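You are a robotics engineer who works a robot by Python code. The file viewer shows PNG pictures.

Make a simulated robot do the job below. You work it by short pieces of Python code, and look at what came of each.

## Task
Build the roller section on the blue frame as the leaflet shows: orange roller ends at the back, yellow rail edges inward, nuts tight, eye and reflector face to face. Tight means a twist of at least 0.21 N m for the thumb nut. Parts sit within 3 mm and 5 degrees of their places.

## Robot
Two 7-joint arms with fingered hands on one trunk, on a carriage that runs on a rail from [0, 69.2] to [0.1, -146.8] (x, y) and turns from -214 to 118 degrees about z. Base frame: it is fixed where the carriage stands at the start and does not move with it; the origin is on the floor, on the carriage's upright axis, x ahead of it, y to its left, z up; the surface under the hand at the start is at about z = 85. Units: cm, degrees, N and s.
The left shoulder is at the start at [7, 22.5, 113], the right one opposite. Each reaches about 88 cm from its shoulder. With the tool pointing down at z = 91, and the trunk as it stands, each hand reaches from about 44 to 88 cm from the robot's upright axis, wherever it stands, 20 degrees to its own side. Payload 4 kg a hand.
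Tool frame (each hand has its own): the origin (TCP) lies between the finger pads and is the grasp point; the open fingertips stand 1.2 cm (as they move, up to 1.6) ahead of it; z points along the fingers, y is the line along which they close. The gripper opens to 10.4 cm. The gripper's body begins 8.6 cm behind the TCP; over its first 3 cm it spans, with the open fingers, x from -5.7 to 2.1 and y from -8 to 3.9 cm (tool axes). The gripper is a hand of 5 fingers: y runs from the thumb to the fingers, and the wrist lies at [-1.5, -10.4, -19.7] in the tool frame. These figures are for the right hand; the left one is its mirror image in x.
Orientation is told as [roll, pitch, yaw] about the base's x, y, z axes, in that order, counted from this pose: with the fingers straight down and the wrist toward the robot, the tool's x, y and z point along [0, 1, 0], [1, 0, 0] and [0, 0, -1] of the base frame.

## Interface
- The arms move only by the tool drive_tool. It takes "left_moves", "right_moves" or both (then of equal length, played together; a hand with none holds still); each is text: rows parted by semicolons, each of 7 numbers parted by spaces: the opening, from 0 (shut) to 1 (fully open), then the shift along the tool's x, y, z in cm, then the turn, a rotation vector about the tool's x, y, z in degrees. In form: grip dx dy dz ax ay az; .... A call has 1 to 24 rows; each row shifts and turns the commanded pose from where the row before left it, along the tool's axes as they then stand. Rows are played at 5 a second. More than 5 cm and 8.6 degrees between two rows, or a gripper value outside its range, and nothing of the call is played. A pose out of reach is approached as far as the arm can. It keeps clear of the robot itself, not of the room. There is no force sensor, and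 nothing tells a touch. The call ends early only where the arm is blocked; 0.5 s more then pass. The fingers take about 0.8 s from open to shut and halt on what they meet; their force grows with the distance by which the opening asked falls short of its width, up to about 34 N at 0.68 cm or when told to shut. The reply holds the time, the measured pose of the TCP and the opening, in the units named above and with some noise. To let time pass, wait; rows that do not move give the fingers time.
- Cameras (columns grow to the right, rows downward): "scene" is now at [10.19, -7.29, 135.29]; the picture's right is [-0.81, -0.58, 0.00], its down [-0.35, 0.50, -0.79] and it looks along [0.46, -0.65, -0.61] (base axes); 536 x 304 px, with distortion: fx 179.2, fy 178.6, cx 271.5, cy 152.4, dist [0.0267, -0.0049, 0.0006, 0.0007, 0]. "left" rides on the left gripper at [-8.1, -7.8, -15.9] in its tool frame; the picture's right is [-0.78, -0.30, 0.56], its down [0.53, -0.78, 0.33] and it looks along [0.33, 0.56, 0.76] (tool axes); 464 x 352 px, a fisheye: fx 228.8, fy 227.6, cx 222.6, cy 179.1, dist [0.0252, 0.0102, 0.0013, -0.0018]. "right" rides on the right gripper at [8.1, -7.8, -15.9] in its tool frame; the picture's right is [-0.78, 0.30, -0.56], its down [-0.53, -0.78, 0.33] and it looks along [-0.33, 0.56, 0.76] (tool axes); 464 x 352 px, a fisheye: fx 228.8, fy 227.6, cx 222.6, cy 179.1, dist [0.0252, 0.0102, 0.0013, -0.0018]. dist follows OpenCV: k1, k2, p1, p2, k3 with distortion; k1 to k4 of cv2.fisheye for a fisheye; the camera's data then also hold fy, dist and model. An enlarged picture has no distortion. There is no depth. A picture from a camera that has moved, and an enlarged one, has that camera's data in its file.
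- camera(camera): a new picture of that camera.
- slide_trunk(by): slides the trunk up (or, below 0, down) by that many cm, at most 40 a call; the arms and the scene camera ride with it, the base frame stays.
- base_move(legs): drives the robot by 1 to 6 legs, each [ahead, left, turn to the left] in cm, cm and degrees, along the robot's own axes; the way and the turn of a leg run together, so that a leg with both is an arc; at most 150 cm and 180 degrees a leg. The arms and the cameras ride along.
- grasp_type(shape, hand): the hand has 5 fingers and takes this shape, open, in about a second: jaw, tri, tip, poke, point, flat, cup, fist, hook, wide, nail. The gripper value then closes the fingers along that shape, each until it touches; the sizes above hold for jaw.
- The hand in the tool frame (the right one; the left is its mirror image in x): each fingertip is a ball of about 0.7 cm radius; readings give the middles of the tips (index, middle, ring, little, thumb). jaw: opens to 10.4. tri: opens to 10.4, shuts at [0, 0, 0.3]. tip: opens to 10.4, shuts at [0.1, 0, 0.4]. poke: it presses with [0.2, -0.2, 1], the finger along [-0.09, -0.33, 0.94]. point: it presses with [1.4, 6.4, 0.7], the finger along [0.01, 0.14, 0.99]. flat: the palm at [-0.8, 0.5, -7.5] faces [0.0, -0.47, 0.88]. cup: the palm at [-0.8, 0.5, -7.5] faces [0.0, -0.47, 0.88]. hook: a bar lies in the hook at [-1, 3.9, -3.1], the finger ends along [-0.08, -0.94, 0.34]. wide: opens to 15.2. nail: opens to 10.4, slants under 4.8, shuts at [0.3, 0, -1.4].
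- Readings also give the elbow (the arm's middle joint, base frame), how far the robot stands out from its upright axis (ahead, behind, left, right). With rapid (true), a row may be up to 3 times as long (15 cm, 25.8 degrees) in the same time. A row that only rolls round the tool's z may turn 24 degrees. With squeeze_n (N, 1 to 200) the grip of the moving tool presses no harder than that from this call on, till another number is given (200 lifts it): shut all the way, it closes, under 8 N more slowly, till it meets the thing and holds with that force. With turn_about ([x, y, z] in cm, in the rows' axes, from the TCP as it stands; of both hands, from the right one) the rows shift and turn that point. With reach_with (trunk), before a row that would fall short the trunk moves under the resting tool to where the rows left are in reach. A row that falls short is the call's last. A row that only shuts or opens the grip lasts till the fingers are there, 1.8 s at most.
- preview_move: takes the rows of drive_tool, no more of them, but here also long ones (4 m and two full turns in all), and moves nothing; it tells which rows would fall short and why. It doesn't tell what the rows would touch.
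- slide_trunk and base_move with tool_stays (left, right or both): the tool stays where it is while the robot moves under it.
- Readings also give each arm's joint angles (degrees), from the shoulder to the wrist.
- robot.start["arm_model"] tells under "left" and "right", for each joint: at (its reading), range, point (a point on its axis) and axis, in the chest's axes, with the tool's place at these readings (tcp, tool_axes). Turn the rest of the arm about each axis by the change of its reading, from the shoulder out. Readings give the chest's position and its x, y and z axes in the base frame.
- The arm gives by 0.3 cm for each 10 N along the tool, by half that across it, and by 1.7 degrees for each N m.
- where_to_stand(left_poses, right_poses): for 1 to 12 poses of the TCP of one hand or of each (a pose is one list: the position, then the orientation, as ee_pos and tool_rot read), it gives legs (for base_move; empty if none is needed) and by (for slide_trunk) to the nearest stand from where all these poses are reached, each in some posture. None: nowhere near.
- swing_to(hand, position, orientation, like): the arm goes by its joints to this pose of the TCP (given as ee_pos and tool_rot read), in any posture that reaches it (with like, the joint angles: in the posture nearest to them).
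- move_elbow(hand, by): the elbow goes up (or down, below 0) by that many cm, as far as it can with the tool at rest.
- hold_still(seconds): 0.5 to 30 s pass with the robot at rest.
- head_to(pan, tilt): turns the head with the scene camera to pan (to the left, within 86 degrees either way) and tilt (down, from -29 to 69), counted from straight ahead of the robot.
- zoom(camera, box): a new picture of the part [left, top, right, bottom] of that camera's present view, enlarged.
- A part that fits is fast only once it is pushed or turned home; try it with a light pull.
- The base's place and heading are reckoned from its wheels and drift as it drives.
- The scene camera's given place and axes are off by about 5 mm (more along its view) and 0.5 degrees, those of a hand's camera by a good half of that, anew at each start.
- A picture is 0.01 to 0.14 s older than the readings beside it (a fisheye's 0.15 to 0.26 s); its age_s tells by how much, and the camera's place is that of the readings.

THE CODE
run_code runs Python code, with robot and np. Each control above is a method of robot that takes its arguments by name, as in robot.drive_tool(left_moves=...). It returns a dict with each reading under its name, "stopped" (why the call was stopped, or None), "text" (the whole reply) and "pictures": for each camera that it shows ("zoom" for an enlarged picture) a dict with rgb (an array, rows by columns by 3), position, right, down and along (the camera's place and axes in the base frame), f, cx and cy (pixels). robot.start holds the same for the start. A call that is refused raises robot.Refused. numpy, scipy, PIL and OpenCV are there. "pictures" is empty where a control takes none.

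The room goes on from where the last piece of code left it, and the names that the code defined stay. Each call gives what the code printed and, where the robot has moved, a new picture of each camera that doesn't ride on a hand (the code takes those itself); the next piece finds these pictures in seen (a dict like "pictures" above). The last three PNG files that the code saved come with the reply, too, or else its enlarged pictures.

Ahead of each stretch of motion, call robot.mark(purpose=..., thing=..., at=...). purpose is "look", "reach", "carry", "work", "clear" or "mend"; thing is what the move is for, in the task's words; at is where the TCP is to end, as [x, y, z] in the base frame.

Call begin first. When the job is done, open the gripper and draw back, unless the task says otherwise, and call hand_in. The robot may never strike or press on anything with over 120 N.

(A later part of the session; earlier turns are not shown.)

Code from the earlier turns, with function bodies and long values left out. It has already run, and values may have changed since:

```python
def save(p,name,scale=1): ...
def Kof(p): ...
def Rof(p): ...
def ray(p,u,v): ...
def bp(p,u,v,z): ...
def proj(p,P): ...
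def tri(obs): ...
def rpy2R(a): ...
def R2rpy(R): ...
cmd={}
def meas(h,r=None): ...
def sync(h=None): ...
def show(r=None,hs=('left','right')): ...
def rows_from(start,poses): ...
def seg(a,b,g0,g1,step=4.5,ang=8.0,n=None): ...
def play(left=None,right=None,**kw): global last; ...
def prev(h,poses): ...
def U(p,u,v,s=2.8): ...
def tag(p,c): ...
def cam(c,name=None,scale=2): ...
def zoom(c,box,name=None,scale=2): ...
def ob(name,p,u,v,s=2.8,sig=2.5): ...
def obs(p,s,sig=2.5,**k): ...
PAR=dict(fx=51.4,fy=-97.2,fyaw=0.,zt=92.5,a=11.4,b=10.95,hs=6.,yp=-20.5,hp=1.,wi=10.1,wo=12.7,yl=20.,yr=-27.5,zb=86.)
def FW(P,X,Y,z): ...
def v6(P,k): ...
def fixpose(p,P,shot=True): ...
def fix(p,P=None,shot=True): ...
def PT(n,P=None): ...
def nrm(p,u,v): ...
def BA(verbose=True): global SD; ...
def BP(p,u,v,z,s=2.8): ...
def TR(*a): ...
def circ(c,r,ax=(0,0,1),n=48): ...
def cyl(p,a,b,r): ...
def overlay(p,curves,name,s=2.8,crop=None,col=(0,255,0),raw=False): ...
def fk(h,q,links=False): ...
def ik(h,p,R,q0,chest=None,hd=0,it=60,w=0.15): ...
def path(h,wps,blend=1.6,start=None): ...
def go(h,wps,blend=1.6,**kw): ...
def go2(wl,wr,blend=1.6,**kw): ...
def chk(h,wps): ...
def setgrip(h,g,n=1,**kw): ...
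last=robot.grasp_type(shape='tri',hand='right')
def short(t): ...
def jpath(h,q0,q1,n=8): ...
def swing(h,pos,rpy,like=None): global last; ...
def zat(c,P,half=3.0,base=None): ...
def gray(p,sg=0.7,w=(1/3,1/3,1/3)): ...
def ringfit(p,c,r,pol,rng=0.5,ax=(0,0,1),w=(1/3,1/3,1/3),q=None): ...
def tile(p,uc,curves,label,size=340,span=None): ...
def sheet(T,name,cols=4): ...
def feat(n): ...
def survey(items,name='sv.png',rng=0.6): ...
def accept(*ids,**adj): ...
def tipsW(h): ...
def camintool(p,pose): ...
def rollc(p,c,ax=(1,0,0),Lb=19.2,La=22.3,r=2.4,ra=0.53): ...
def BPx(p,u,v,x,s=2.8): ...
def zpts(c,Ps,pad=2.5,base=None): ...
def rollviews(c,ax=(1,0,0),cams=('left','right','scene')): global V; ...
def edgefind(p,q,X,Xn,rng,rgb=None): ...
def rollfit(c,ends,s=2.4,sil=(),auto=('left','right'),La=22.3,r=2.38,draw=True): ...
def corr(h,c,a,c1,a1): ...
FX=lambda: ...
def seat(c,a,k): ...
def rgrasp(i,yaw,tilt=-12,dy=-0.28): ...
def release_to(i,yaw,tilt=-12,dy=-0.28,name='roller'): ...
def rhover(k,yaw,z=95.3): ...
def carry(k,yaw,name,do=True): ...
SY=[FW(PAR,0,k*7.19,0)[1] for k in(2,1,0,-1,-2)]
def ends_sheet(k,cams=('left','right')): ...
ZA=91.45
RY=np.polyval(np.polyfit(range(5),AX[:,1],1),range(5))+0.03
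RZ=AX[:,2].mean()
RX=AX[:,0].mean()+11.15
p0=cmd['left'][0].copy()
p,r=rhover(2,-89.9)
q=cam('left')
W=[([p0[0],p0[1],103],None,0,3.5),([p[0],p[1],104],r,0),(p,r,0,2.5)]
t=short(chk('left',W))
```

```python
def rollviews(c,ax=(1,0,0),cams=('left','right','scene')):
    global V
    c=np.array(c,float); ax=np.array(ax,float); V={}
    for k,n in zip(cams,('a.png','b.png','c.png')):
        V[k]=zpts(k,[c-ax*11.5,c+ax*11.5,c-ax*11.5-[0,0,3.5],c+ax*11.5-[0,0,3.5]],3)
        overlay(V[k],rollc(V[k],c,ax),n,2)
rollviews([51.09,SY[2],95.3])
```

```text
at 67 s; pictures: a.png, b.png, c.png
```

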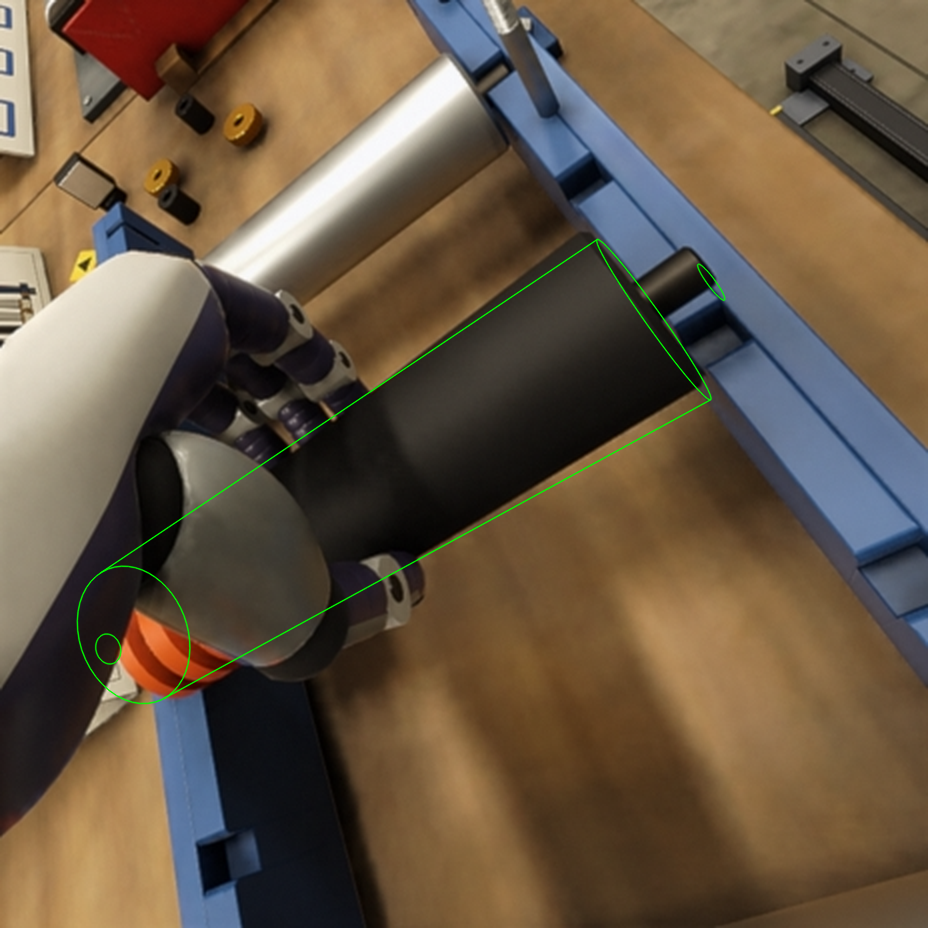

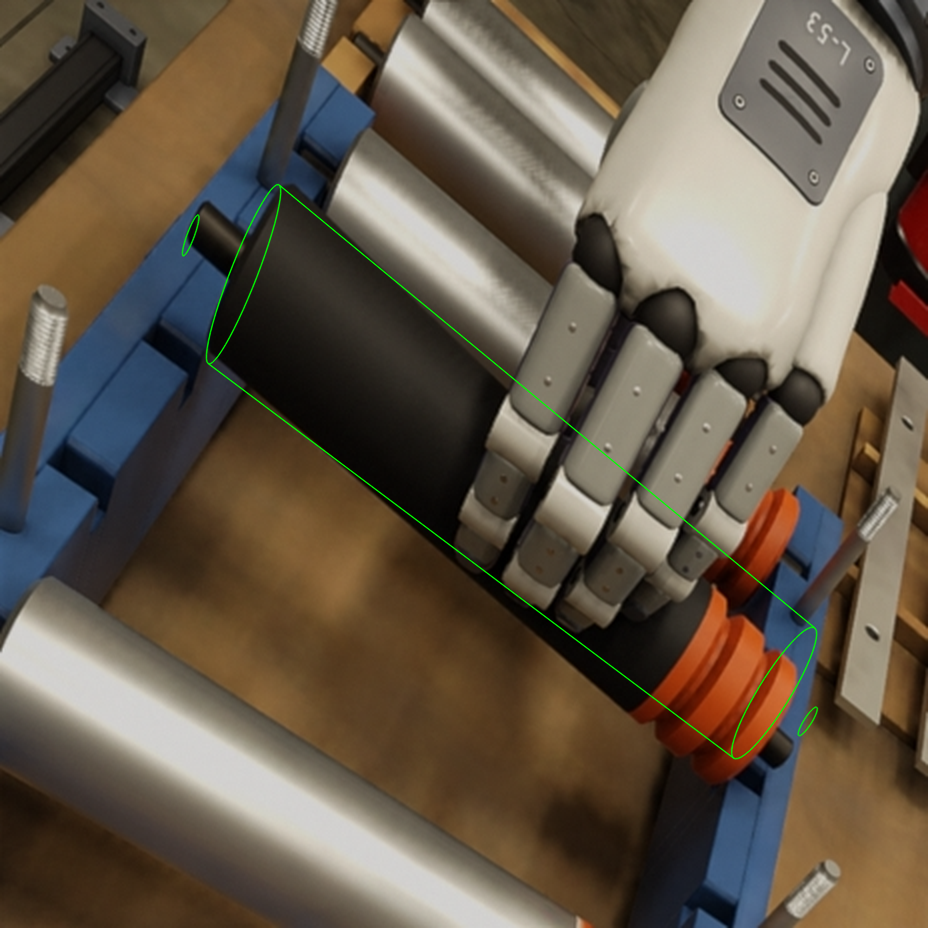

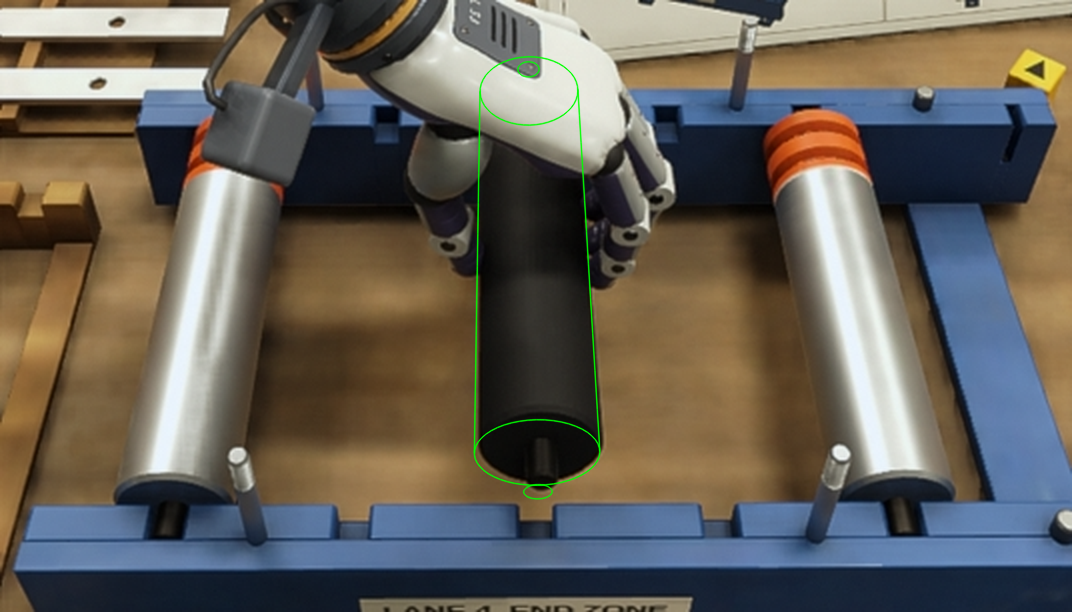

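```python
obs(V['right'],2,2,sFR=(50,298),sBR=(829,869),k1R=(872,632),k1L=(908,422))
obs(V['scene'],2,2,sFL=(238,455),sFR=(840,453),pB=(926,92),k2R=(116,22))
obs(V['left'],2,2,n2=(241,124),n1=(158,177),sp2=(186,105))
BA(False)
c,a=rollfit([51.04,SY[2],95.0],[('left',-1,702,265),('right',-1,201,222),('right',1,784,754),('scene',-1,542,483)],s=2)
```

```text
centre [ 51.29 -97.48  94.95] yaw 0.16 pitch(back up) -5.26 ends [ 40.18 -97.51  95.97] [ 62.39 -97.45  93.93] res [0.18, 0.05, 0.02, 0.26]
at 67 s; pictures: fit.png
```

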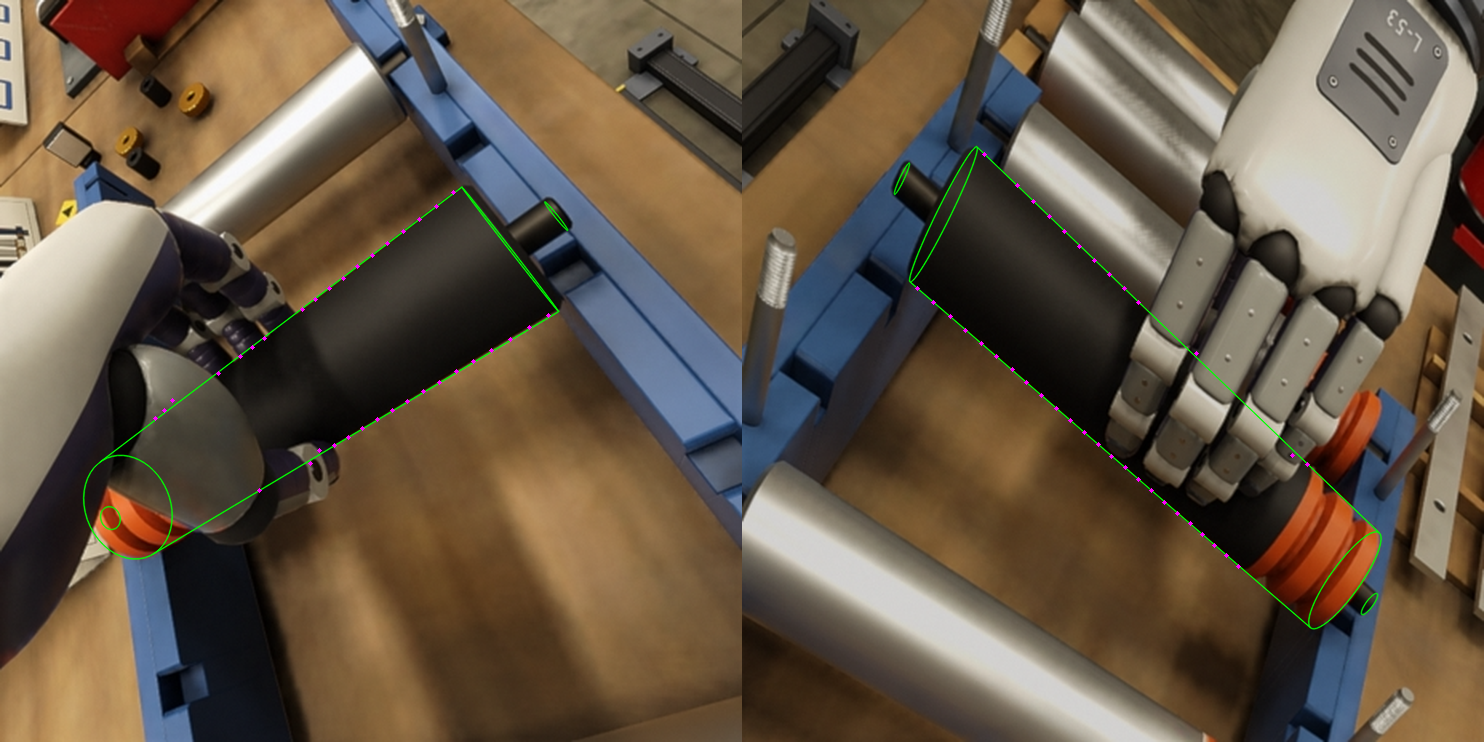

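```python
c[0]=51.2
def seat(c,a,k):
    p,r=corr('left',c,a,FW(PAR,0,(2-k)*7.19,ZA),FX()); print(p,r)
    robot.mark(purpose='carry',thing='roller into its slots',at=list(p))
    go('left',[(p+[0,0,2.1],r,None,0.9),(p,r,None,0.7)],blend=1.2); show(hs=['left']); print('lag',meas('left')[0]-p)
seat(c,a,2)
def ends_sheet(k,items=(('left',-1),('scene',-1),('right',-1),('right',1))):
    T=[]
    for cn,sx in items:
        X=FW(PAR,sx*10.7,(2-k)*7.19,ZA); p=zat(cn,X,3)
        if p is None: continue
        q=fix(p); C=proj(q,circ(FW(PAR,sx*11.15,(2-k)*7.19,ZA+.1),0.53,FX(),20)); px=np.linalg.norm(proj(q,X+Rof(q)[:,0])-proj(q,X))
        T.append(tile(p,proj(q,X)[0],[np.repeat(C,2,0)],cn+(' F' if sx<0 else ' B'),span=5*px))
    sheet(T,'sv.png')
ends_sheet(2)
```

```text
[ 50.57 -96.86  92.11] [  5.25   0.   -89.99]
left [50.59, -96.74, 92.21] [5.3, 0.1, -90.3] gap 3.61 J [96.0, 28.0, -113.0, 99.0, 107.0, -33.0, -32.0] elb [38.0, -59.0, 123.0]
t 68.9 base [0.0, -96.26, -0.3] chest [0.09, -95.75, 121.14]
lag [0.02 0.12 0.1 ]
at 69 s; pictures: scene, sv.png
```

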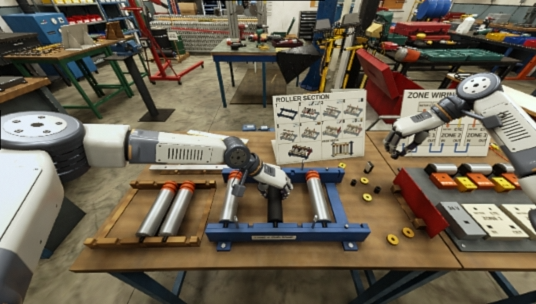

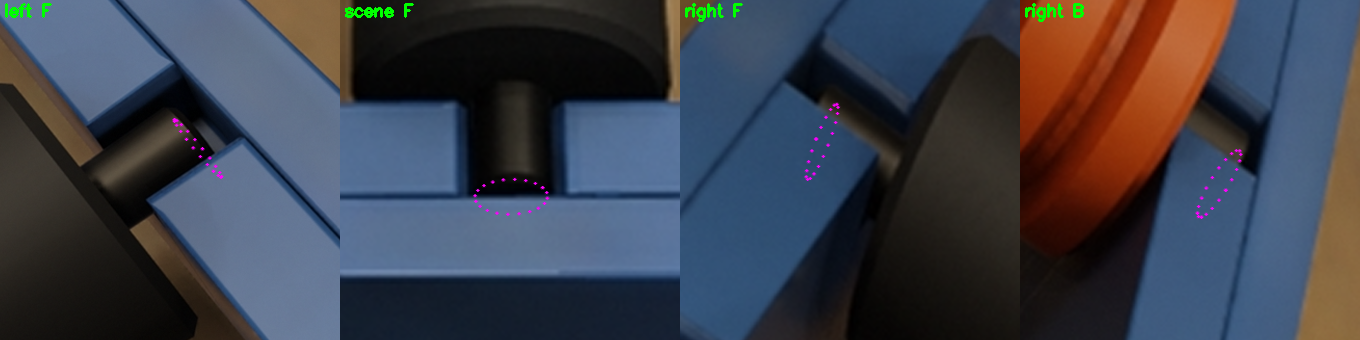

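```python
release_to(2,-89.9,name='third steel roller')
q=cam('left'); overlay(q,sum([rollc(q,[RX,y,RZ],(1,0.0025,0)) for y in RY[2:4]],[]),'a.png',1.5)
```

```text
every row is in reach
left [48.75, -58.01, 88.63] [-0.1, -12.2, -89.9] gap 5.56 J [79.0, 70.0, -103.0, 76.0, 145.0, -70.0, -103.0] elb [21.0, -42.0, 118.0]
t 74.9 base [0.0, -96.26, -0.3] chest [0.09, -95.79, 120.94]
lag [0.06 0.02 0.11] [[-0.61, 3.48, 0.42], [1.09, 3.36, 0.33], [2.81, 3.56, 0.05], [4.32, 3.75, -1.3], [0.0, -3.61, 0.33]]
at 75 s; pictures: scene, a.png
```

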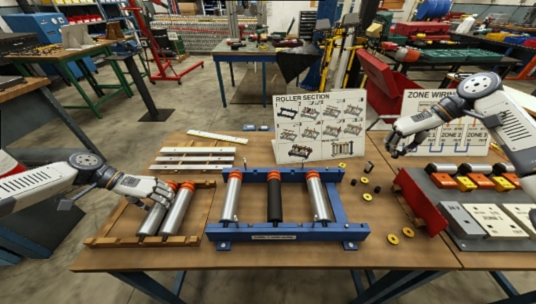

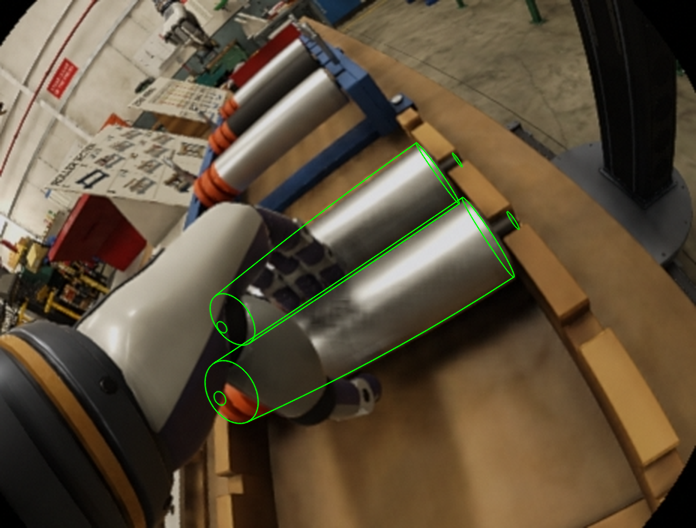

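```python
carry(3,-89.9,'third steel roller')
```

```text
every row is in reach
4.25 [[-0.64, 2.96, 0.41], [1.1, 2.94, 0.31], [2.75, 3.08, -0.01], [4.34, 2.83, -1.2], [-0.02, -2.72, 0.27]]
left [50.85, -104.01, 95.58] [-0.3, -0.2, -90.1] gap 3.62 J [98.0, 17.0, -110.0, 89.0, 118.0, -39.0, -32.0] elb [40.0, -65.0, 124.0]
right [58.19, -136.06, 105.17] [0.1, 0.2, 80.1] gap 1.07 J [71.0, 54.0, -45.0, 63.0, 102.0, -100.0, -70.0] elb [27.0, -145.0, 115.0]
t 80.8 base [0.0, -96.26, -0.3] chest [0.08, -95.7, 120.86]
[[-0.68, 2.85, 0.39], [1.15, 2.91, 0.34], [2.65, 2.87, 0.05], [4.25, 2.42, -1.17], [-0.16, -2.62, 0.35]]
at 81 s; pictures: scene
```

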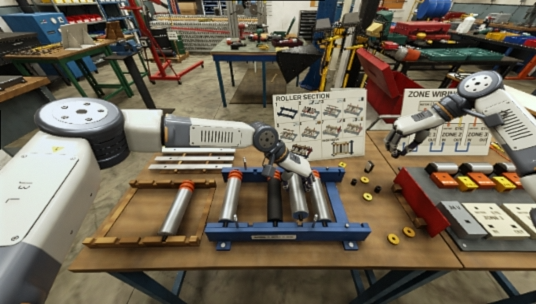

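```python
rollviews([51.09,SY[3],95.3])
```

```text
at 81 s; pictures: a.png, b.png, c.png
```

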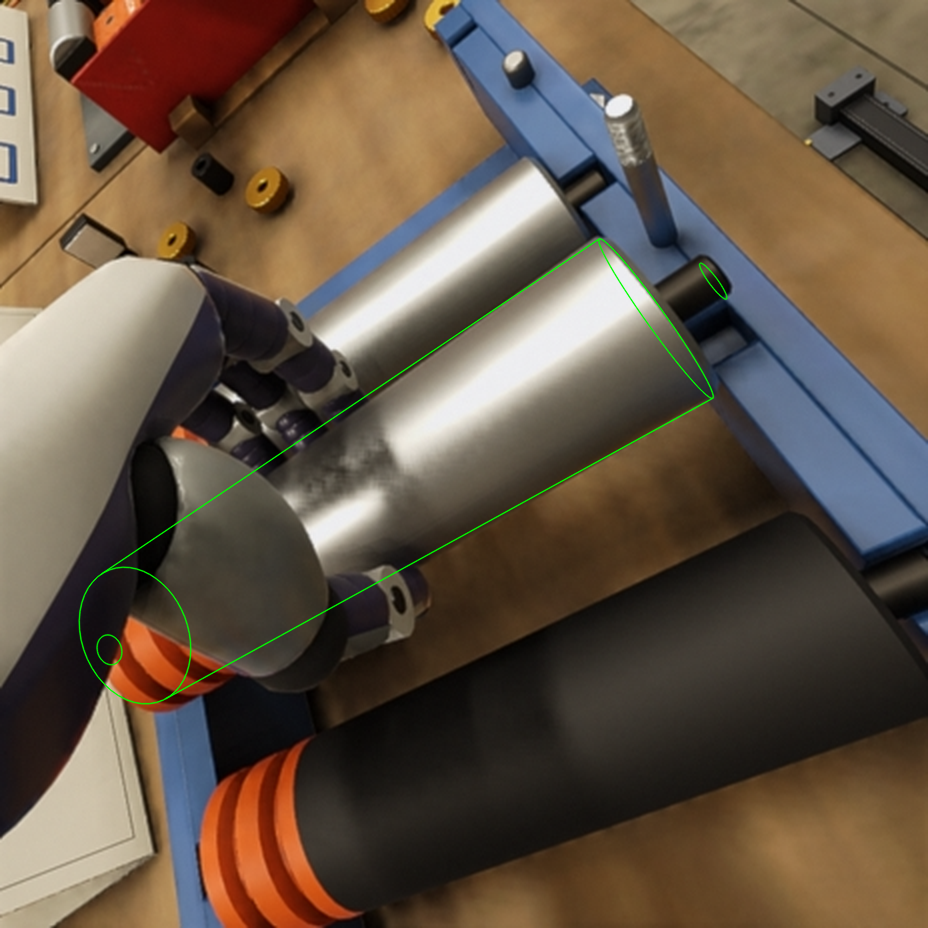

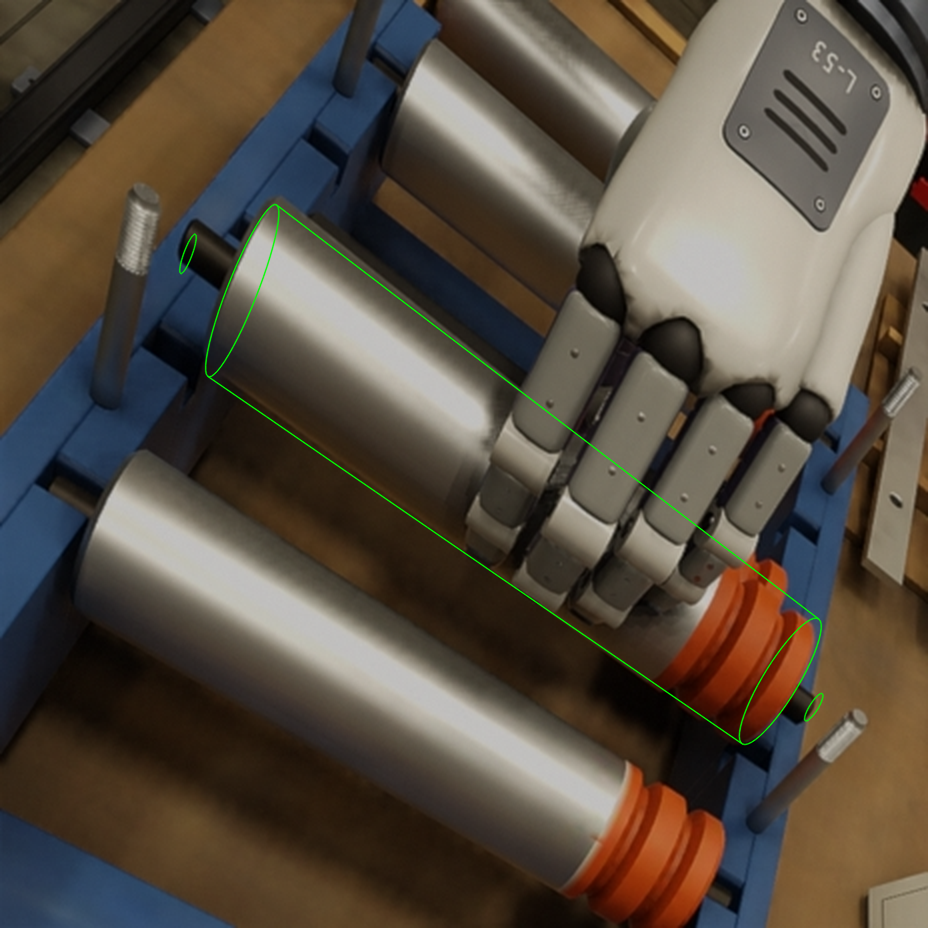

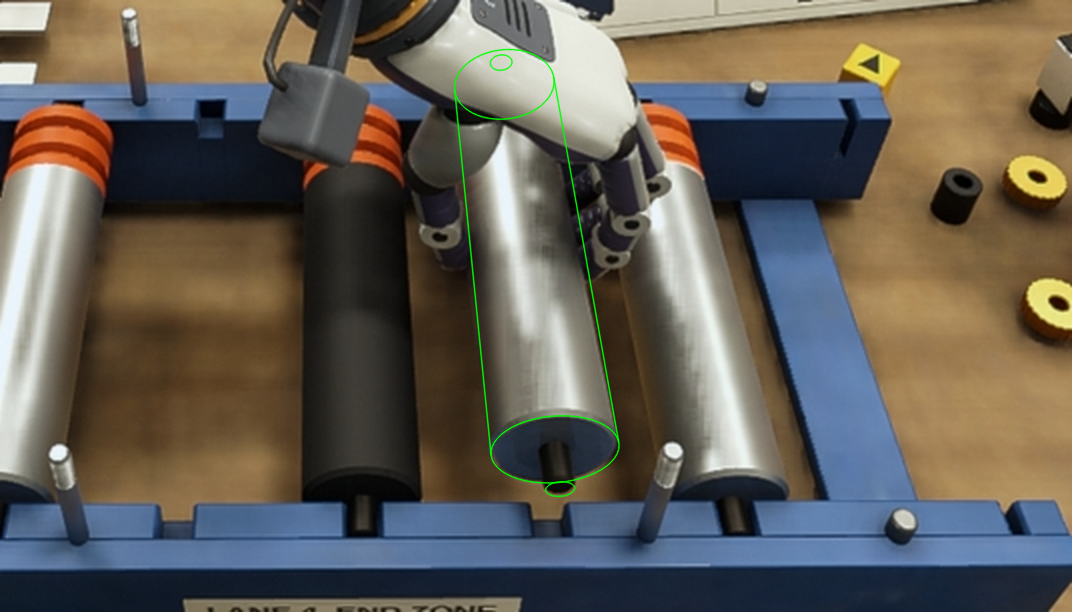

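```python
obs(V['right'],2,2,sFR=(144,193),sBR=(857,717),k1R=(895,499))
obs(V['scene'],2,2,sFL=(60,453),sFR=(672,451),pB=(759,86),sBL=(129,14),pF=(904,520))
obs(V['left'],2,2,sFR=(621,106),pF=(516,61),n2=(265,188))
BA(False)
c,a=rollfit([51.04,SY[3],95.3],[('left',-1,717,274),('right',-1,188,241),('right',1,809,711),('scene',-1,560,485)],s=2,draw=False)
if abs(c[0]-51.09)<0.4 and abs(a[2])<0.06: seat(c,a,3); ends_sheet(3)
```

```text
centre [  51.12 -104.6    95.4 ] yaw -1.21 pitch(back up) -0.67 ends [  39.97 -104.36   95.53] [  62.26 -104.83   95.27] res [0.11, 0.02, 0.0, 0.1]
[  50.67 -104.11   91.7 ] [  0.67  -0.01 -88.65]
left [50.8, -104.05, 92.68] [1.3, -0.4, -88.8] gap 3.64 J [96.0, 16.0, -113.0, 90.0, 114.0, -34.0, -29.0] elb [40.0, -66.0, 123.0]
t 82.4 base [0.0, -96.26, -0.3] chest [-0.07, -95.59, 120.9]
lag [0.13 0.06 0.98]
at 82 s; pictures: scene, sv.png
```

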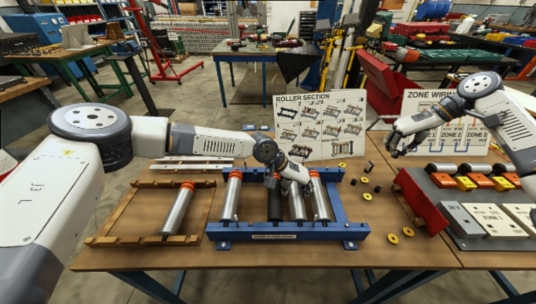

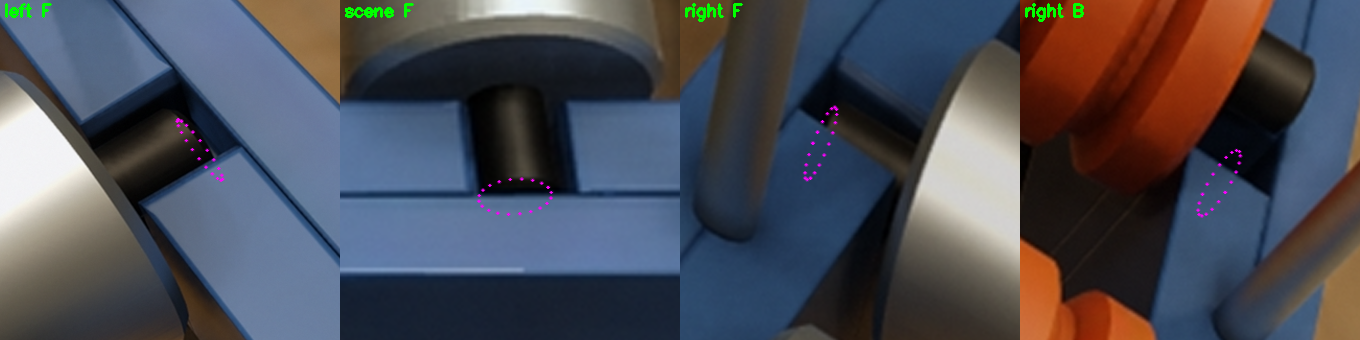

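```python
rollviews([51.09,SY[3],92.3],(1,0,0.06),('left','right'))
p=zat('right',FW(PAR,11,-7.19,92.5),4); 
def slotc(k,sx):
    Y=(2-k)*7.19; return [np.array([FW(PAR,sx*X,Y+dy,PAR['zt']) for X,dy in((10.11,.72),(11.47,.72),(11.47,-.72),(10.11,-.72))])]
overlay(p,slotc(3,1)+[circ(PT('sBR'),0.3)],'c.png',2); RB=p
```

```text
at 82 s; pictures: a.png, b.png, c.png
```

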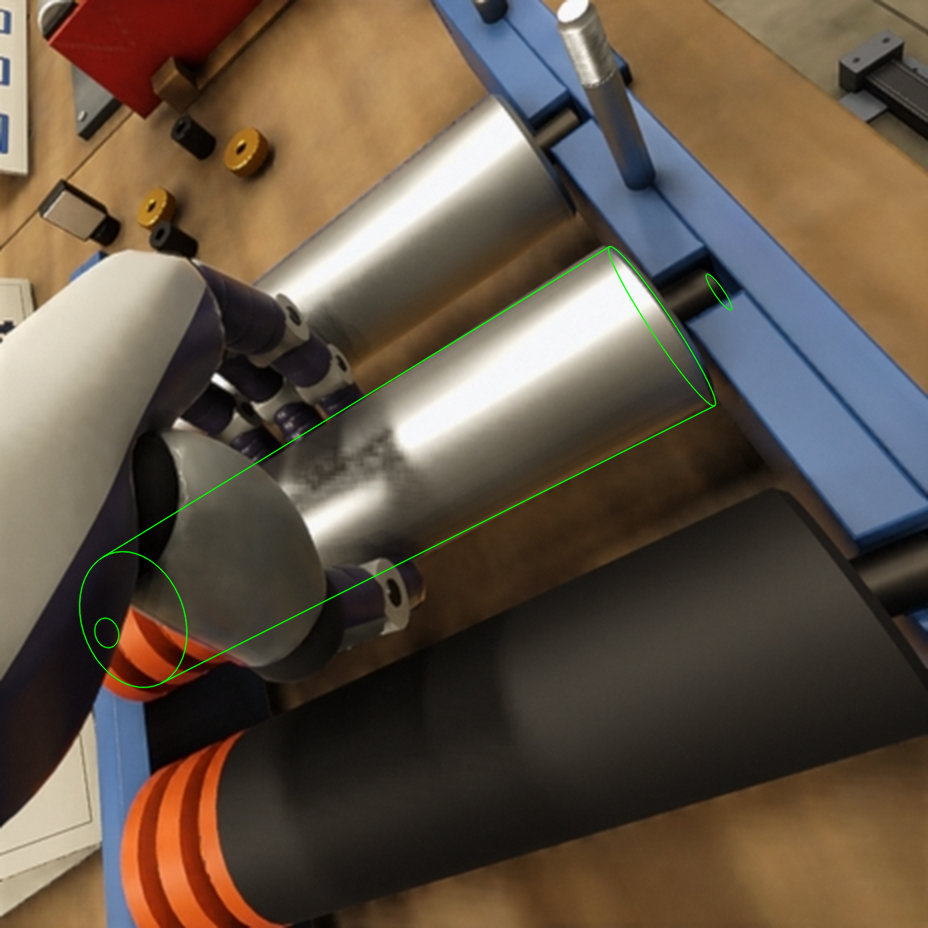

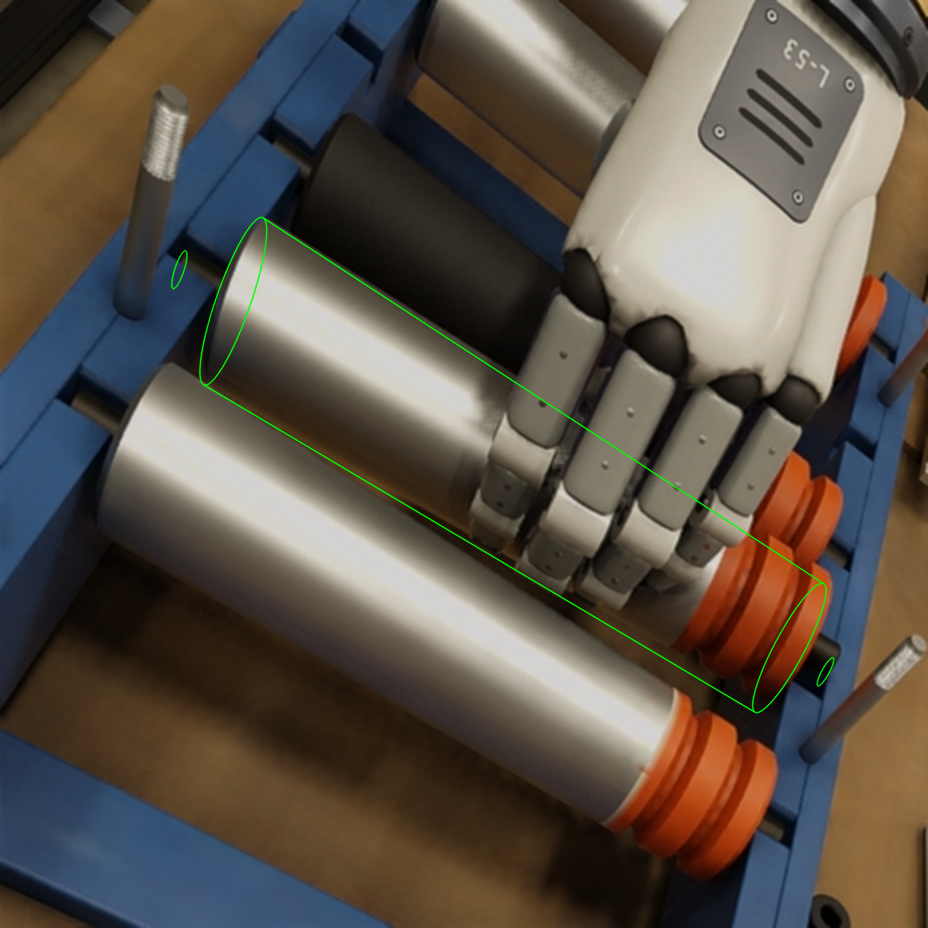

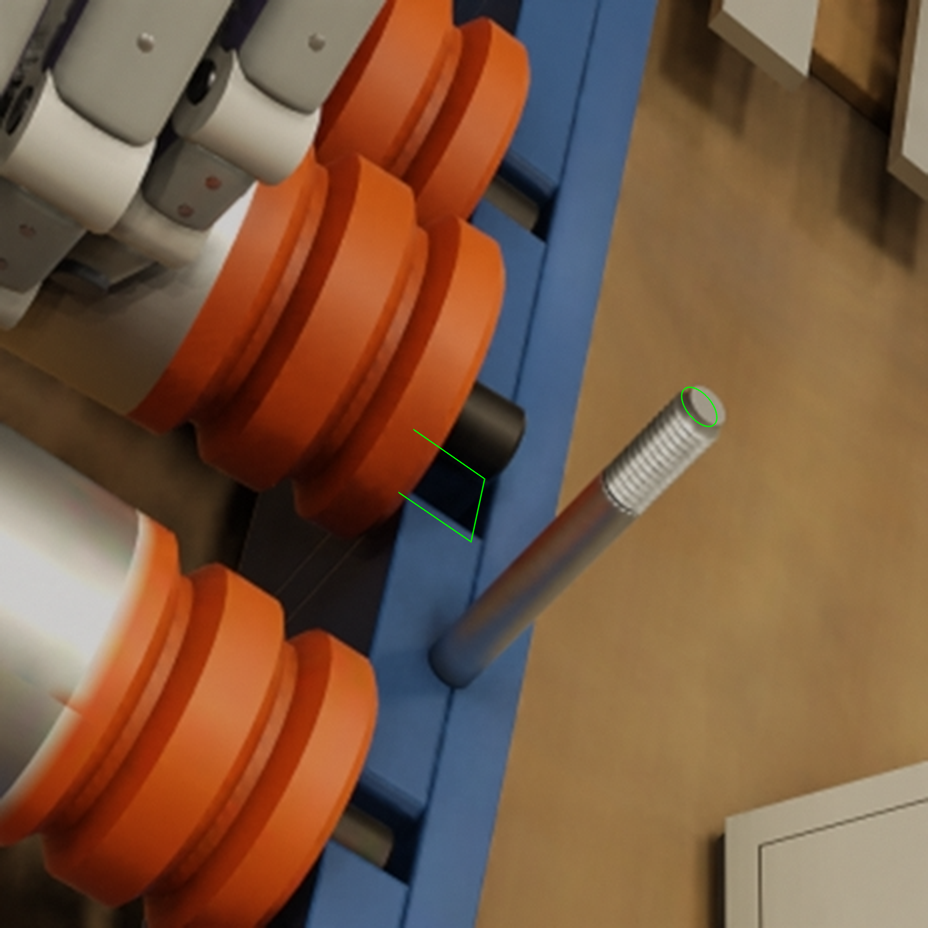

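```python
obs(V['right'],2,2,sFR=(172,97),sBR=(916,642)); obs(RB,2,2,sBR=(705,406))
obs(V['left'],2,2,sFR=(573,9),n2=(241,148),n1=(152,206))
BA(False)
print('axle end if it rests on the top',BP(RB,508,446,PAR['zt']+0.53,2),'slot',FW(PAR,11.15,-7.19,0))
c,a=rollfit([51.1,SY[3],92.3],[('left',-1,714,285),('right',1,831,656)],s=2,sil=[('left',200,679),('left',225,666),('left',160,698)])
```

```text
axle end if it rests on the top [  62.46 -103.55   92.81] slot [  62.21 -104.47    0.  ]
centre [  51.08 -104.17   92.37] yaw 1.95 pitch(back up) 3.61 ends [  39.96 -104.54   91.67] [  62.2  -103.79   93.07] res [0.05, 0.01]
at 82 s; pictures: fit.png
```

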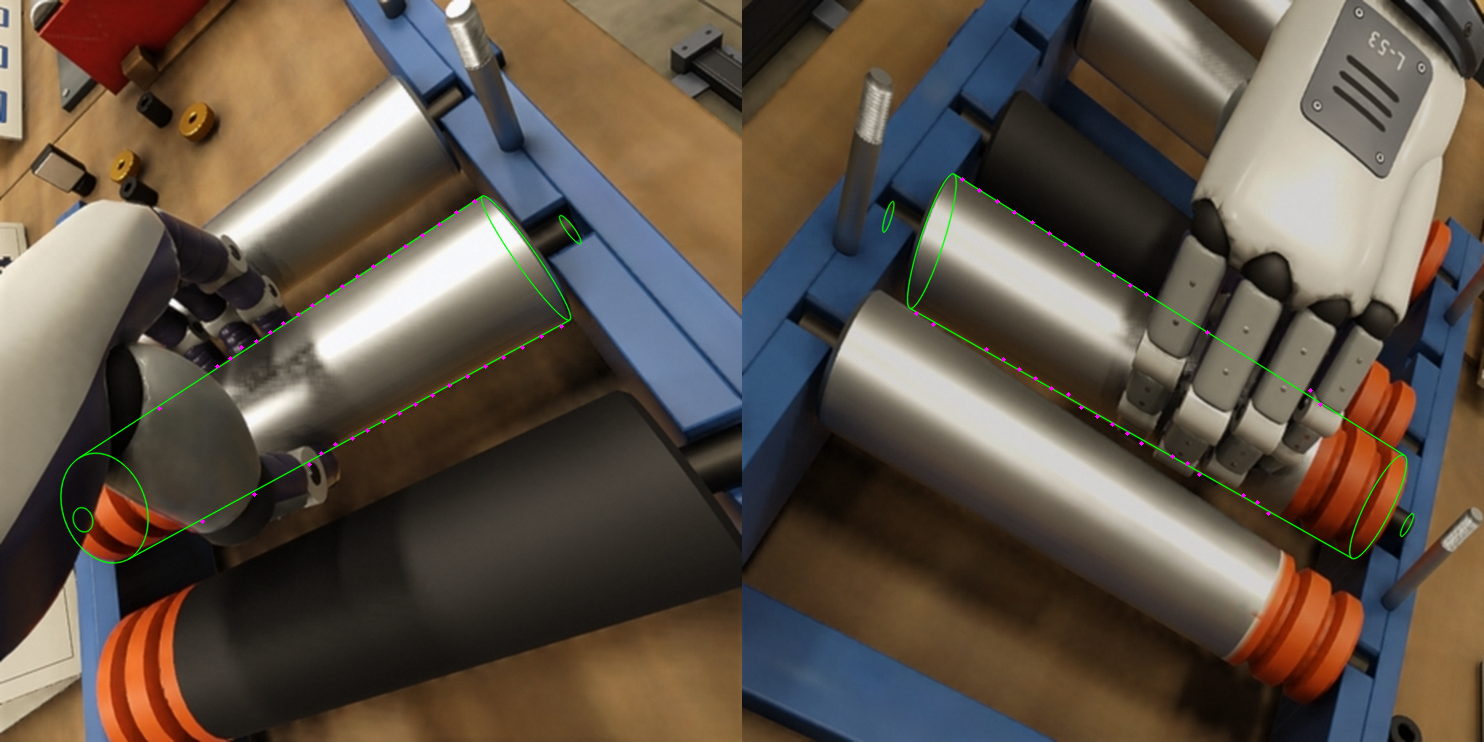

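```python
p0=cmd['left'][0].copy(); r0=R2rpy(cmd['left'][1])
p1=p0+[-0.05,-0.40,0]; r1=[-0.8,0,r0[2]-2.1]
robot.mark(purpose='mend',thing='roller into the fourth slot',at=list(p1+[0,0,0.15]))
go('left',[(p0+[0,0,1.25],None,None,0.7),(p1+[0,0,1.25],[r0[0],0,r1[2]],None,0.3),(p1+[0,0,0.15],r1,None,0.5)],blend=1.0); show(hs=['left']); print('lag',meas('left')[0]-cmd['left'][0])
ends_sheet(3)
```

```text
left [50.81, -104.37, 92.05] [-0.6, 0.0, -90.7] gap 3.6 J [94.0, 16.0, -110.0, 87.0, 116.0, -38.0, -33.0] elb [41.0, -66.0, 122.0]
t 84.1 base [0.0, -96.26, -0.3] chest [0.04, -95.66, 120.73]
lag [0.19 0.14 0.2 ]
at 84 s; pictures: scene, sv.png
```

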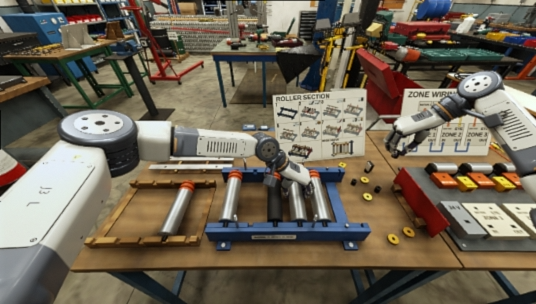

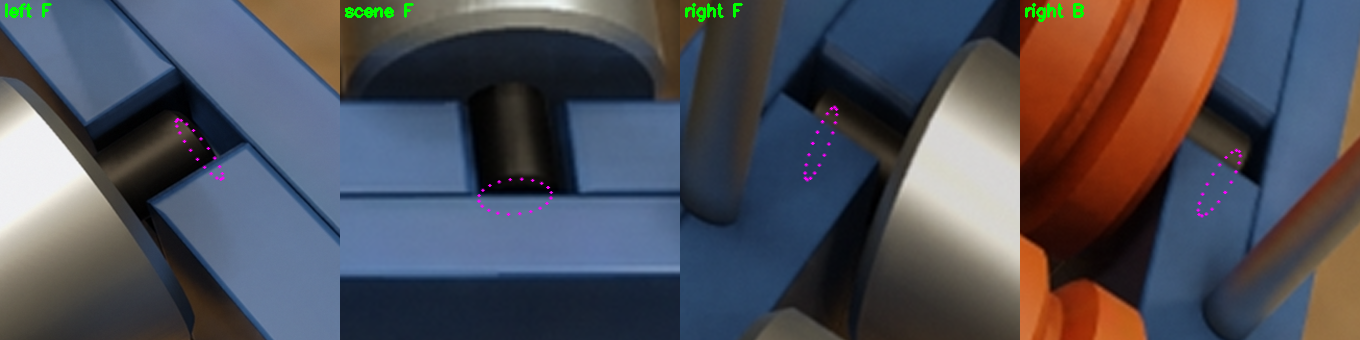

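```python
p0=cmd['left'][0].copy()
robot.mark(purpose='clear',thing='seated roller',at=list(p0+[0,0,9])); setgrip('left',0.51)
p,r=rgrasp(3,-89.9,0,-0.2); p[0]+=0.25
robot.mark(purpose='reach',thing='last steel roller',at=list(p))
W=[(p0+[0,-0.1,4],None,0.51,2),([p0[0],p0[1]+1,100],None,0.56,3.5),([p[0],p[1],98],r,0.6),(p+[0,0,3.5],r,0.6,3),(p,r,0.6,1.6)]
go('left',W); show(hs=['left']); print('lag',meas('left')[0]-p)
q=cam('left'); overlay(q,rollc(q,[RX,RY[3],RZ],(1,0.0025,0)),'a.png',1.5)
```

```text
left [49.14, -64.74, 88.6] [0.1, 0.1, -89.7] gap 6.06 J [86.0, 66.0, -107.0, 91.0, 127.0, -58.0, -82.0] elb [23.0, -43.0, 120.0]
t 89.4 base [0.0, -96.26, -0.3] chest [0.16, -95.77, 121.13]
lag [0.2  0.02 0.01]
at 89 s; pictures: scene, a.png
```

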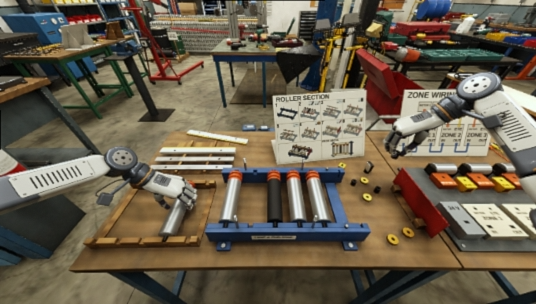

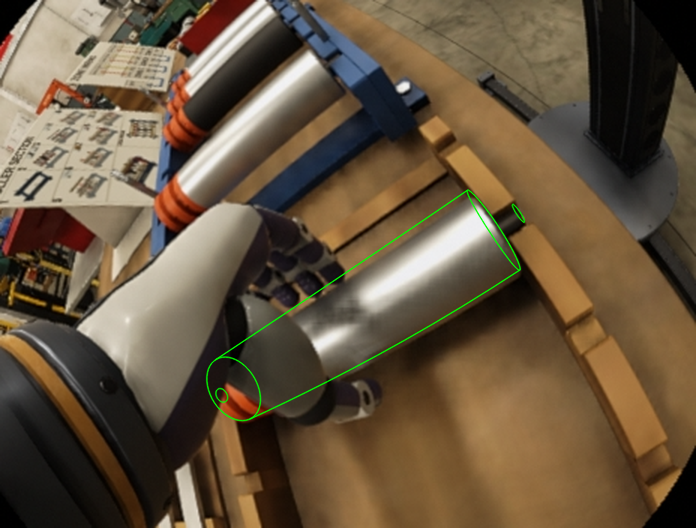

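```python
def rhover(k,yaw,z=95.3):
    r=[0,0,yaw]; return FW(PAR,0,(2-k)*7.19,z)+rpy2R(r)@np.array([-0.1,-0.25,-0.35]),r
carry(1,-89.9,'last steel roller')
```

```text
every row is in reach
4.07 [[-0.61, 2.85, 0.38], [1.1, 2.97, 0.41], [2.71, 2.96, 0.03], [4.17, 2.75, -1.19], [-0.02, -2.71, 0.25]]
left [51.14, -89.75, 95.7] [0.1, 0.2, -89.8] gap 3.46 J [97.0, 39.0, -108.0, 99.0, 119.0, -45.0, -44.0] elb [35.0, -54.0, 123.0]
right [58.08, -136.07, 105.16] [0.2, 0.3, 80.0] gap 0.96 J [71.0, 54.0, -45.0, 63.0, 102.0, -100.0, -70.0] elb [27.0, -145.0, 115.0]
t 94.6 base [0.0, -96.26, -0.3] chest [0.01, -95.65, 120.77]
[[-0.52, 2.72, 0.45], [1.15, 2.84, 0.44], [2.6, 2.8, 0.02], [4.19, 2.43, -1.33], [-0.02, -2.71, 0.25]]
at 95 s; pictures: scene
```

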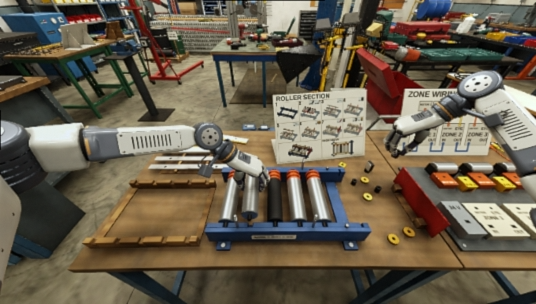

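```python
rollviews([51.09,SY[1],95.3])
```

```text
at 95 s; pictures: a.png, b.png, c.png
```

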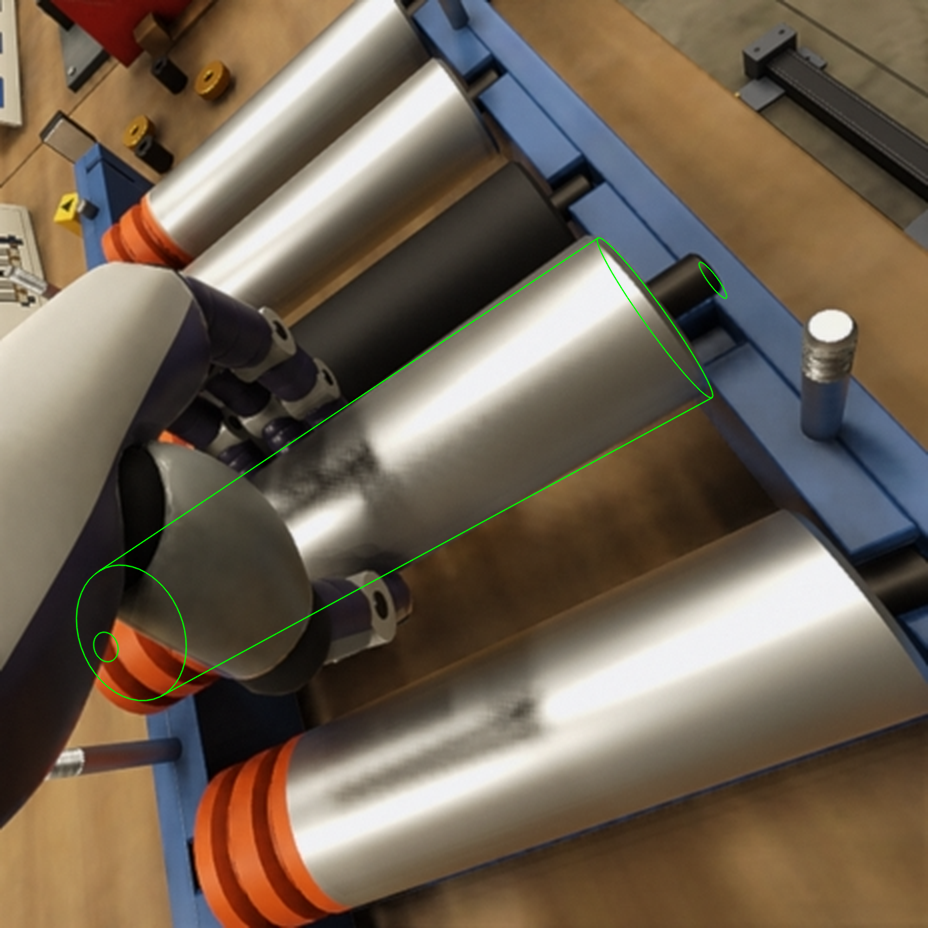

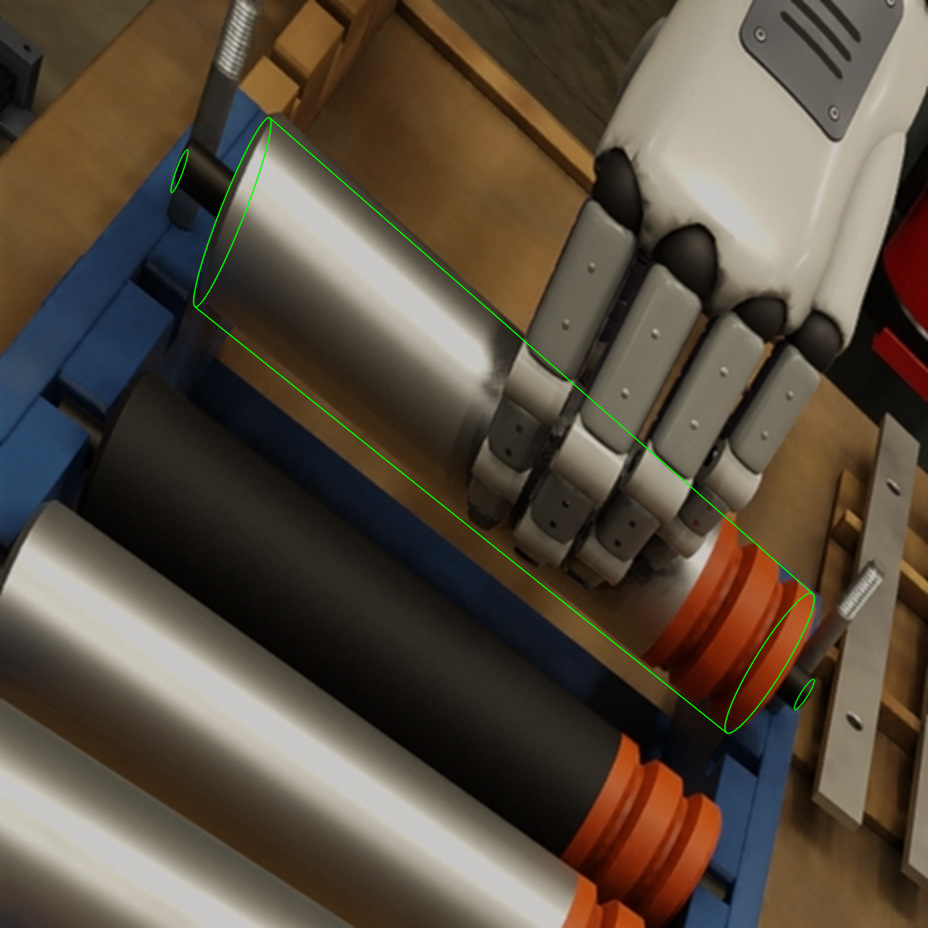

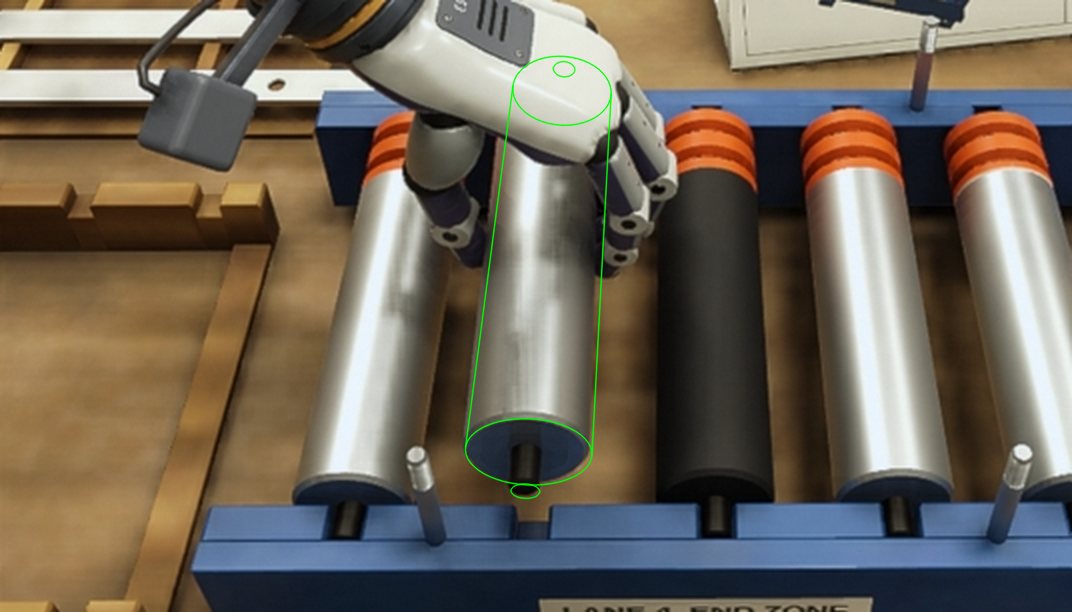

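```python
obs(V['right'],2,2,sBL=(877,568),k1R=(854,721),k1L=(894,487))
obs(V['scene'],2,2,sFL=(416,455),sFR=(1022,453),sBR=(931,21),k1R=(277,84))
obs(V['left'],2,2,sFL=(831,325),n2=(208,78),n1=(136,131))
BA(False)
c,a=rollfit([51.04,SY[1],95.3],[('left',-1,709,271),('right',-1,187,163),('right',1,803,691),('scene',-1,524,486)],s=2,sil=[('left',210,683),('left',197,691),('left',180,701),('left',170,707)]*3)
```

```text
centre [ 51.12 -89.83  95.35] yaw 1.49 pitch(back up) -1.35 ends [ 39.98 -90.12  95.61] [ 62.26 -89.54  95.09] res [0.11, 0.06, 0.01, 0.01]
at 95 s; pictures: fit.png
```

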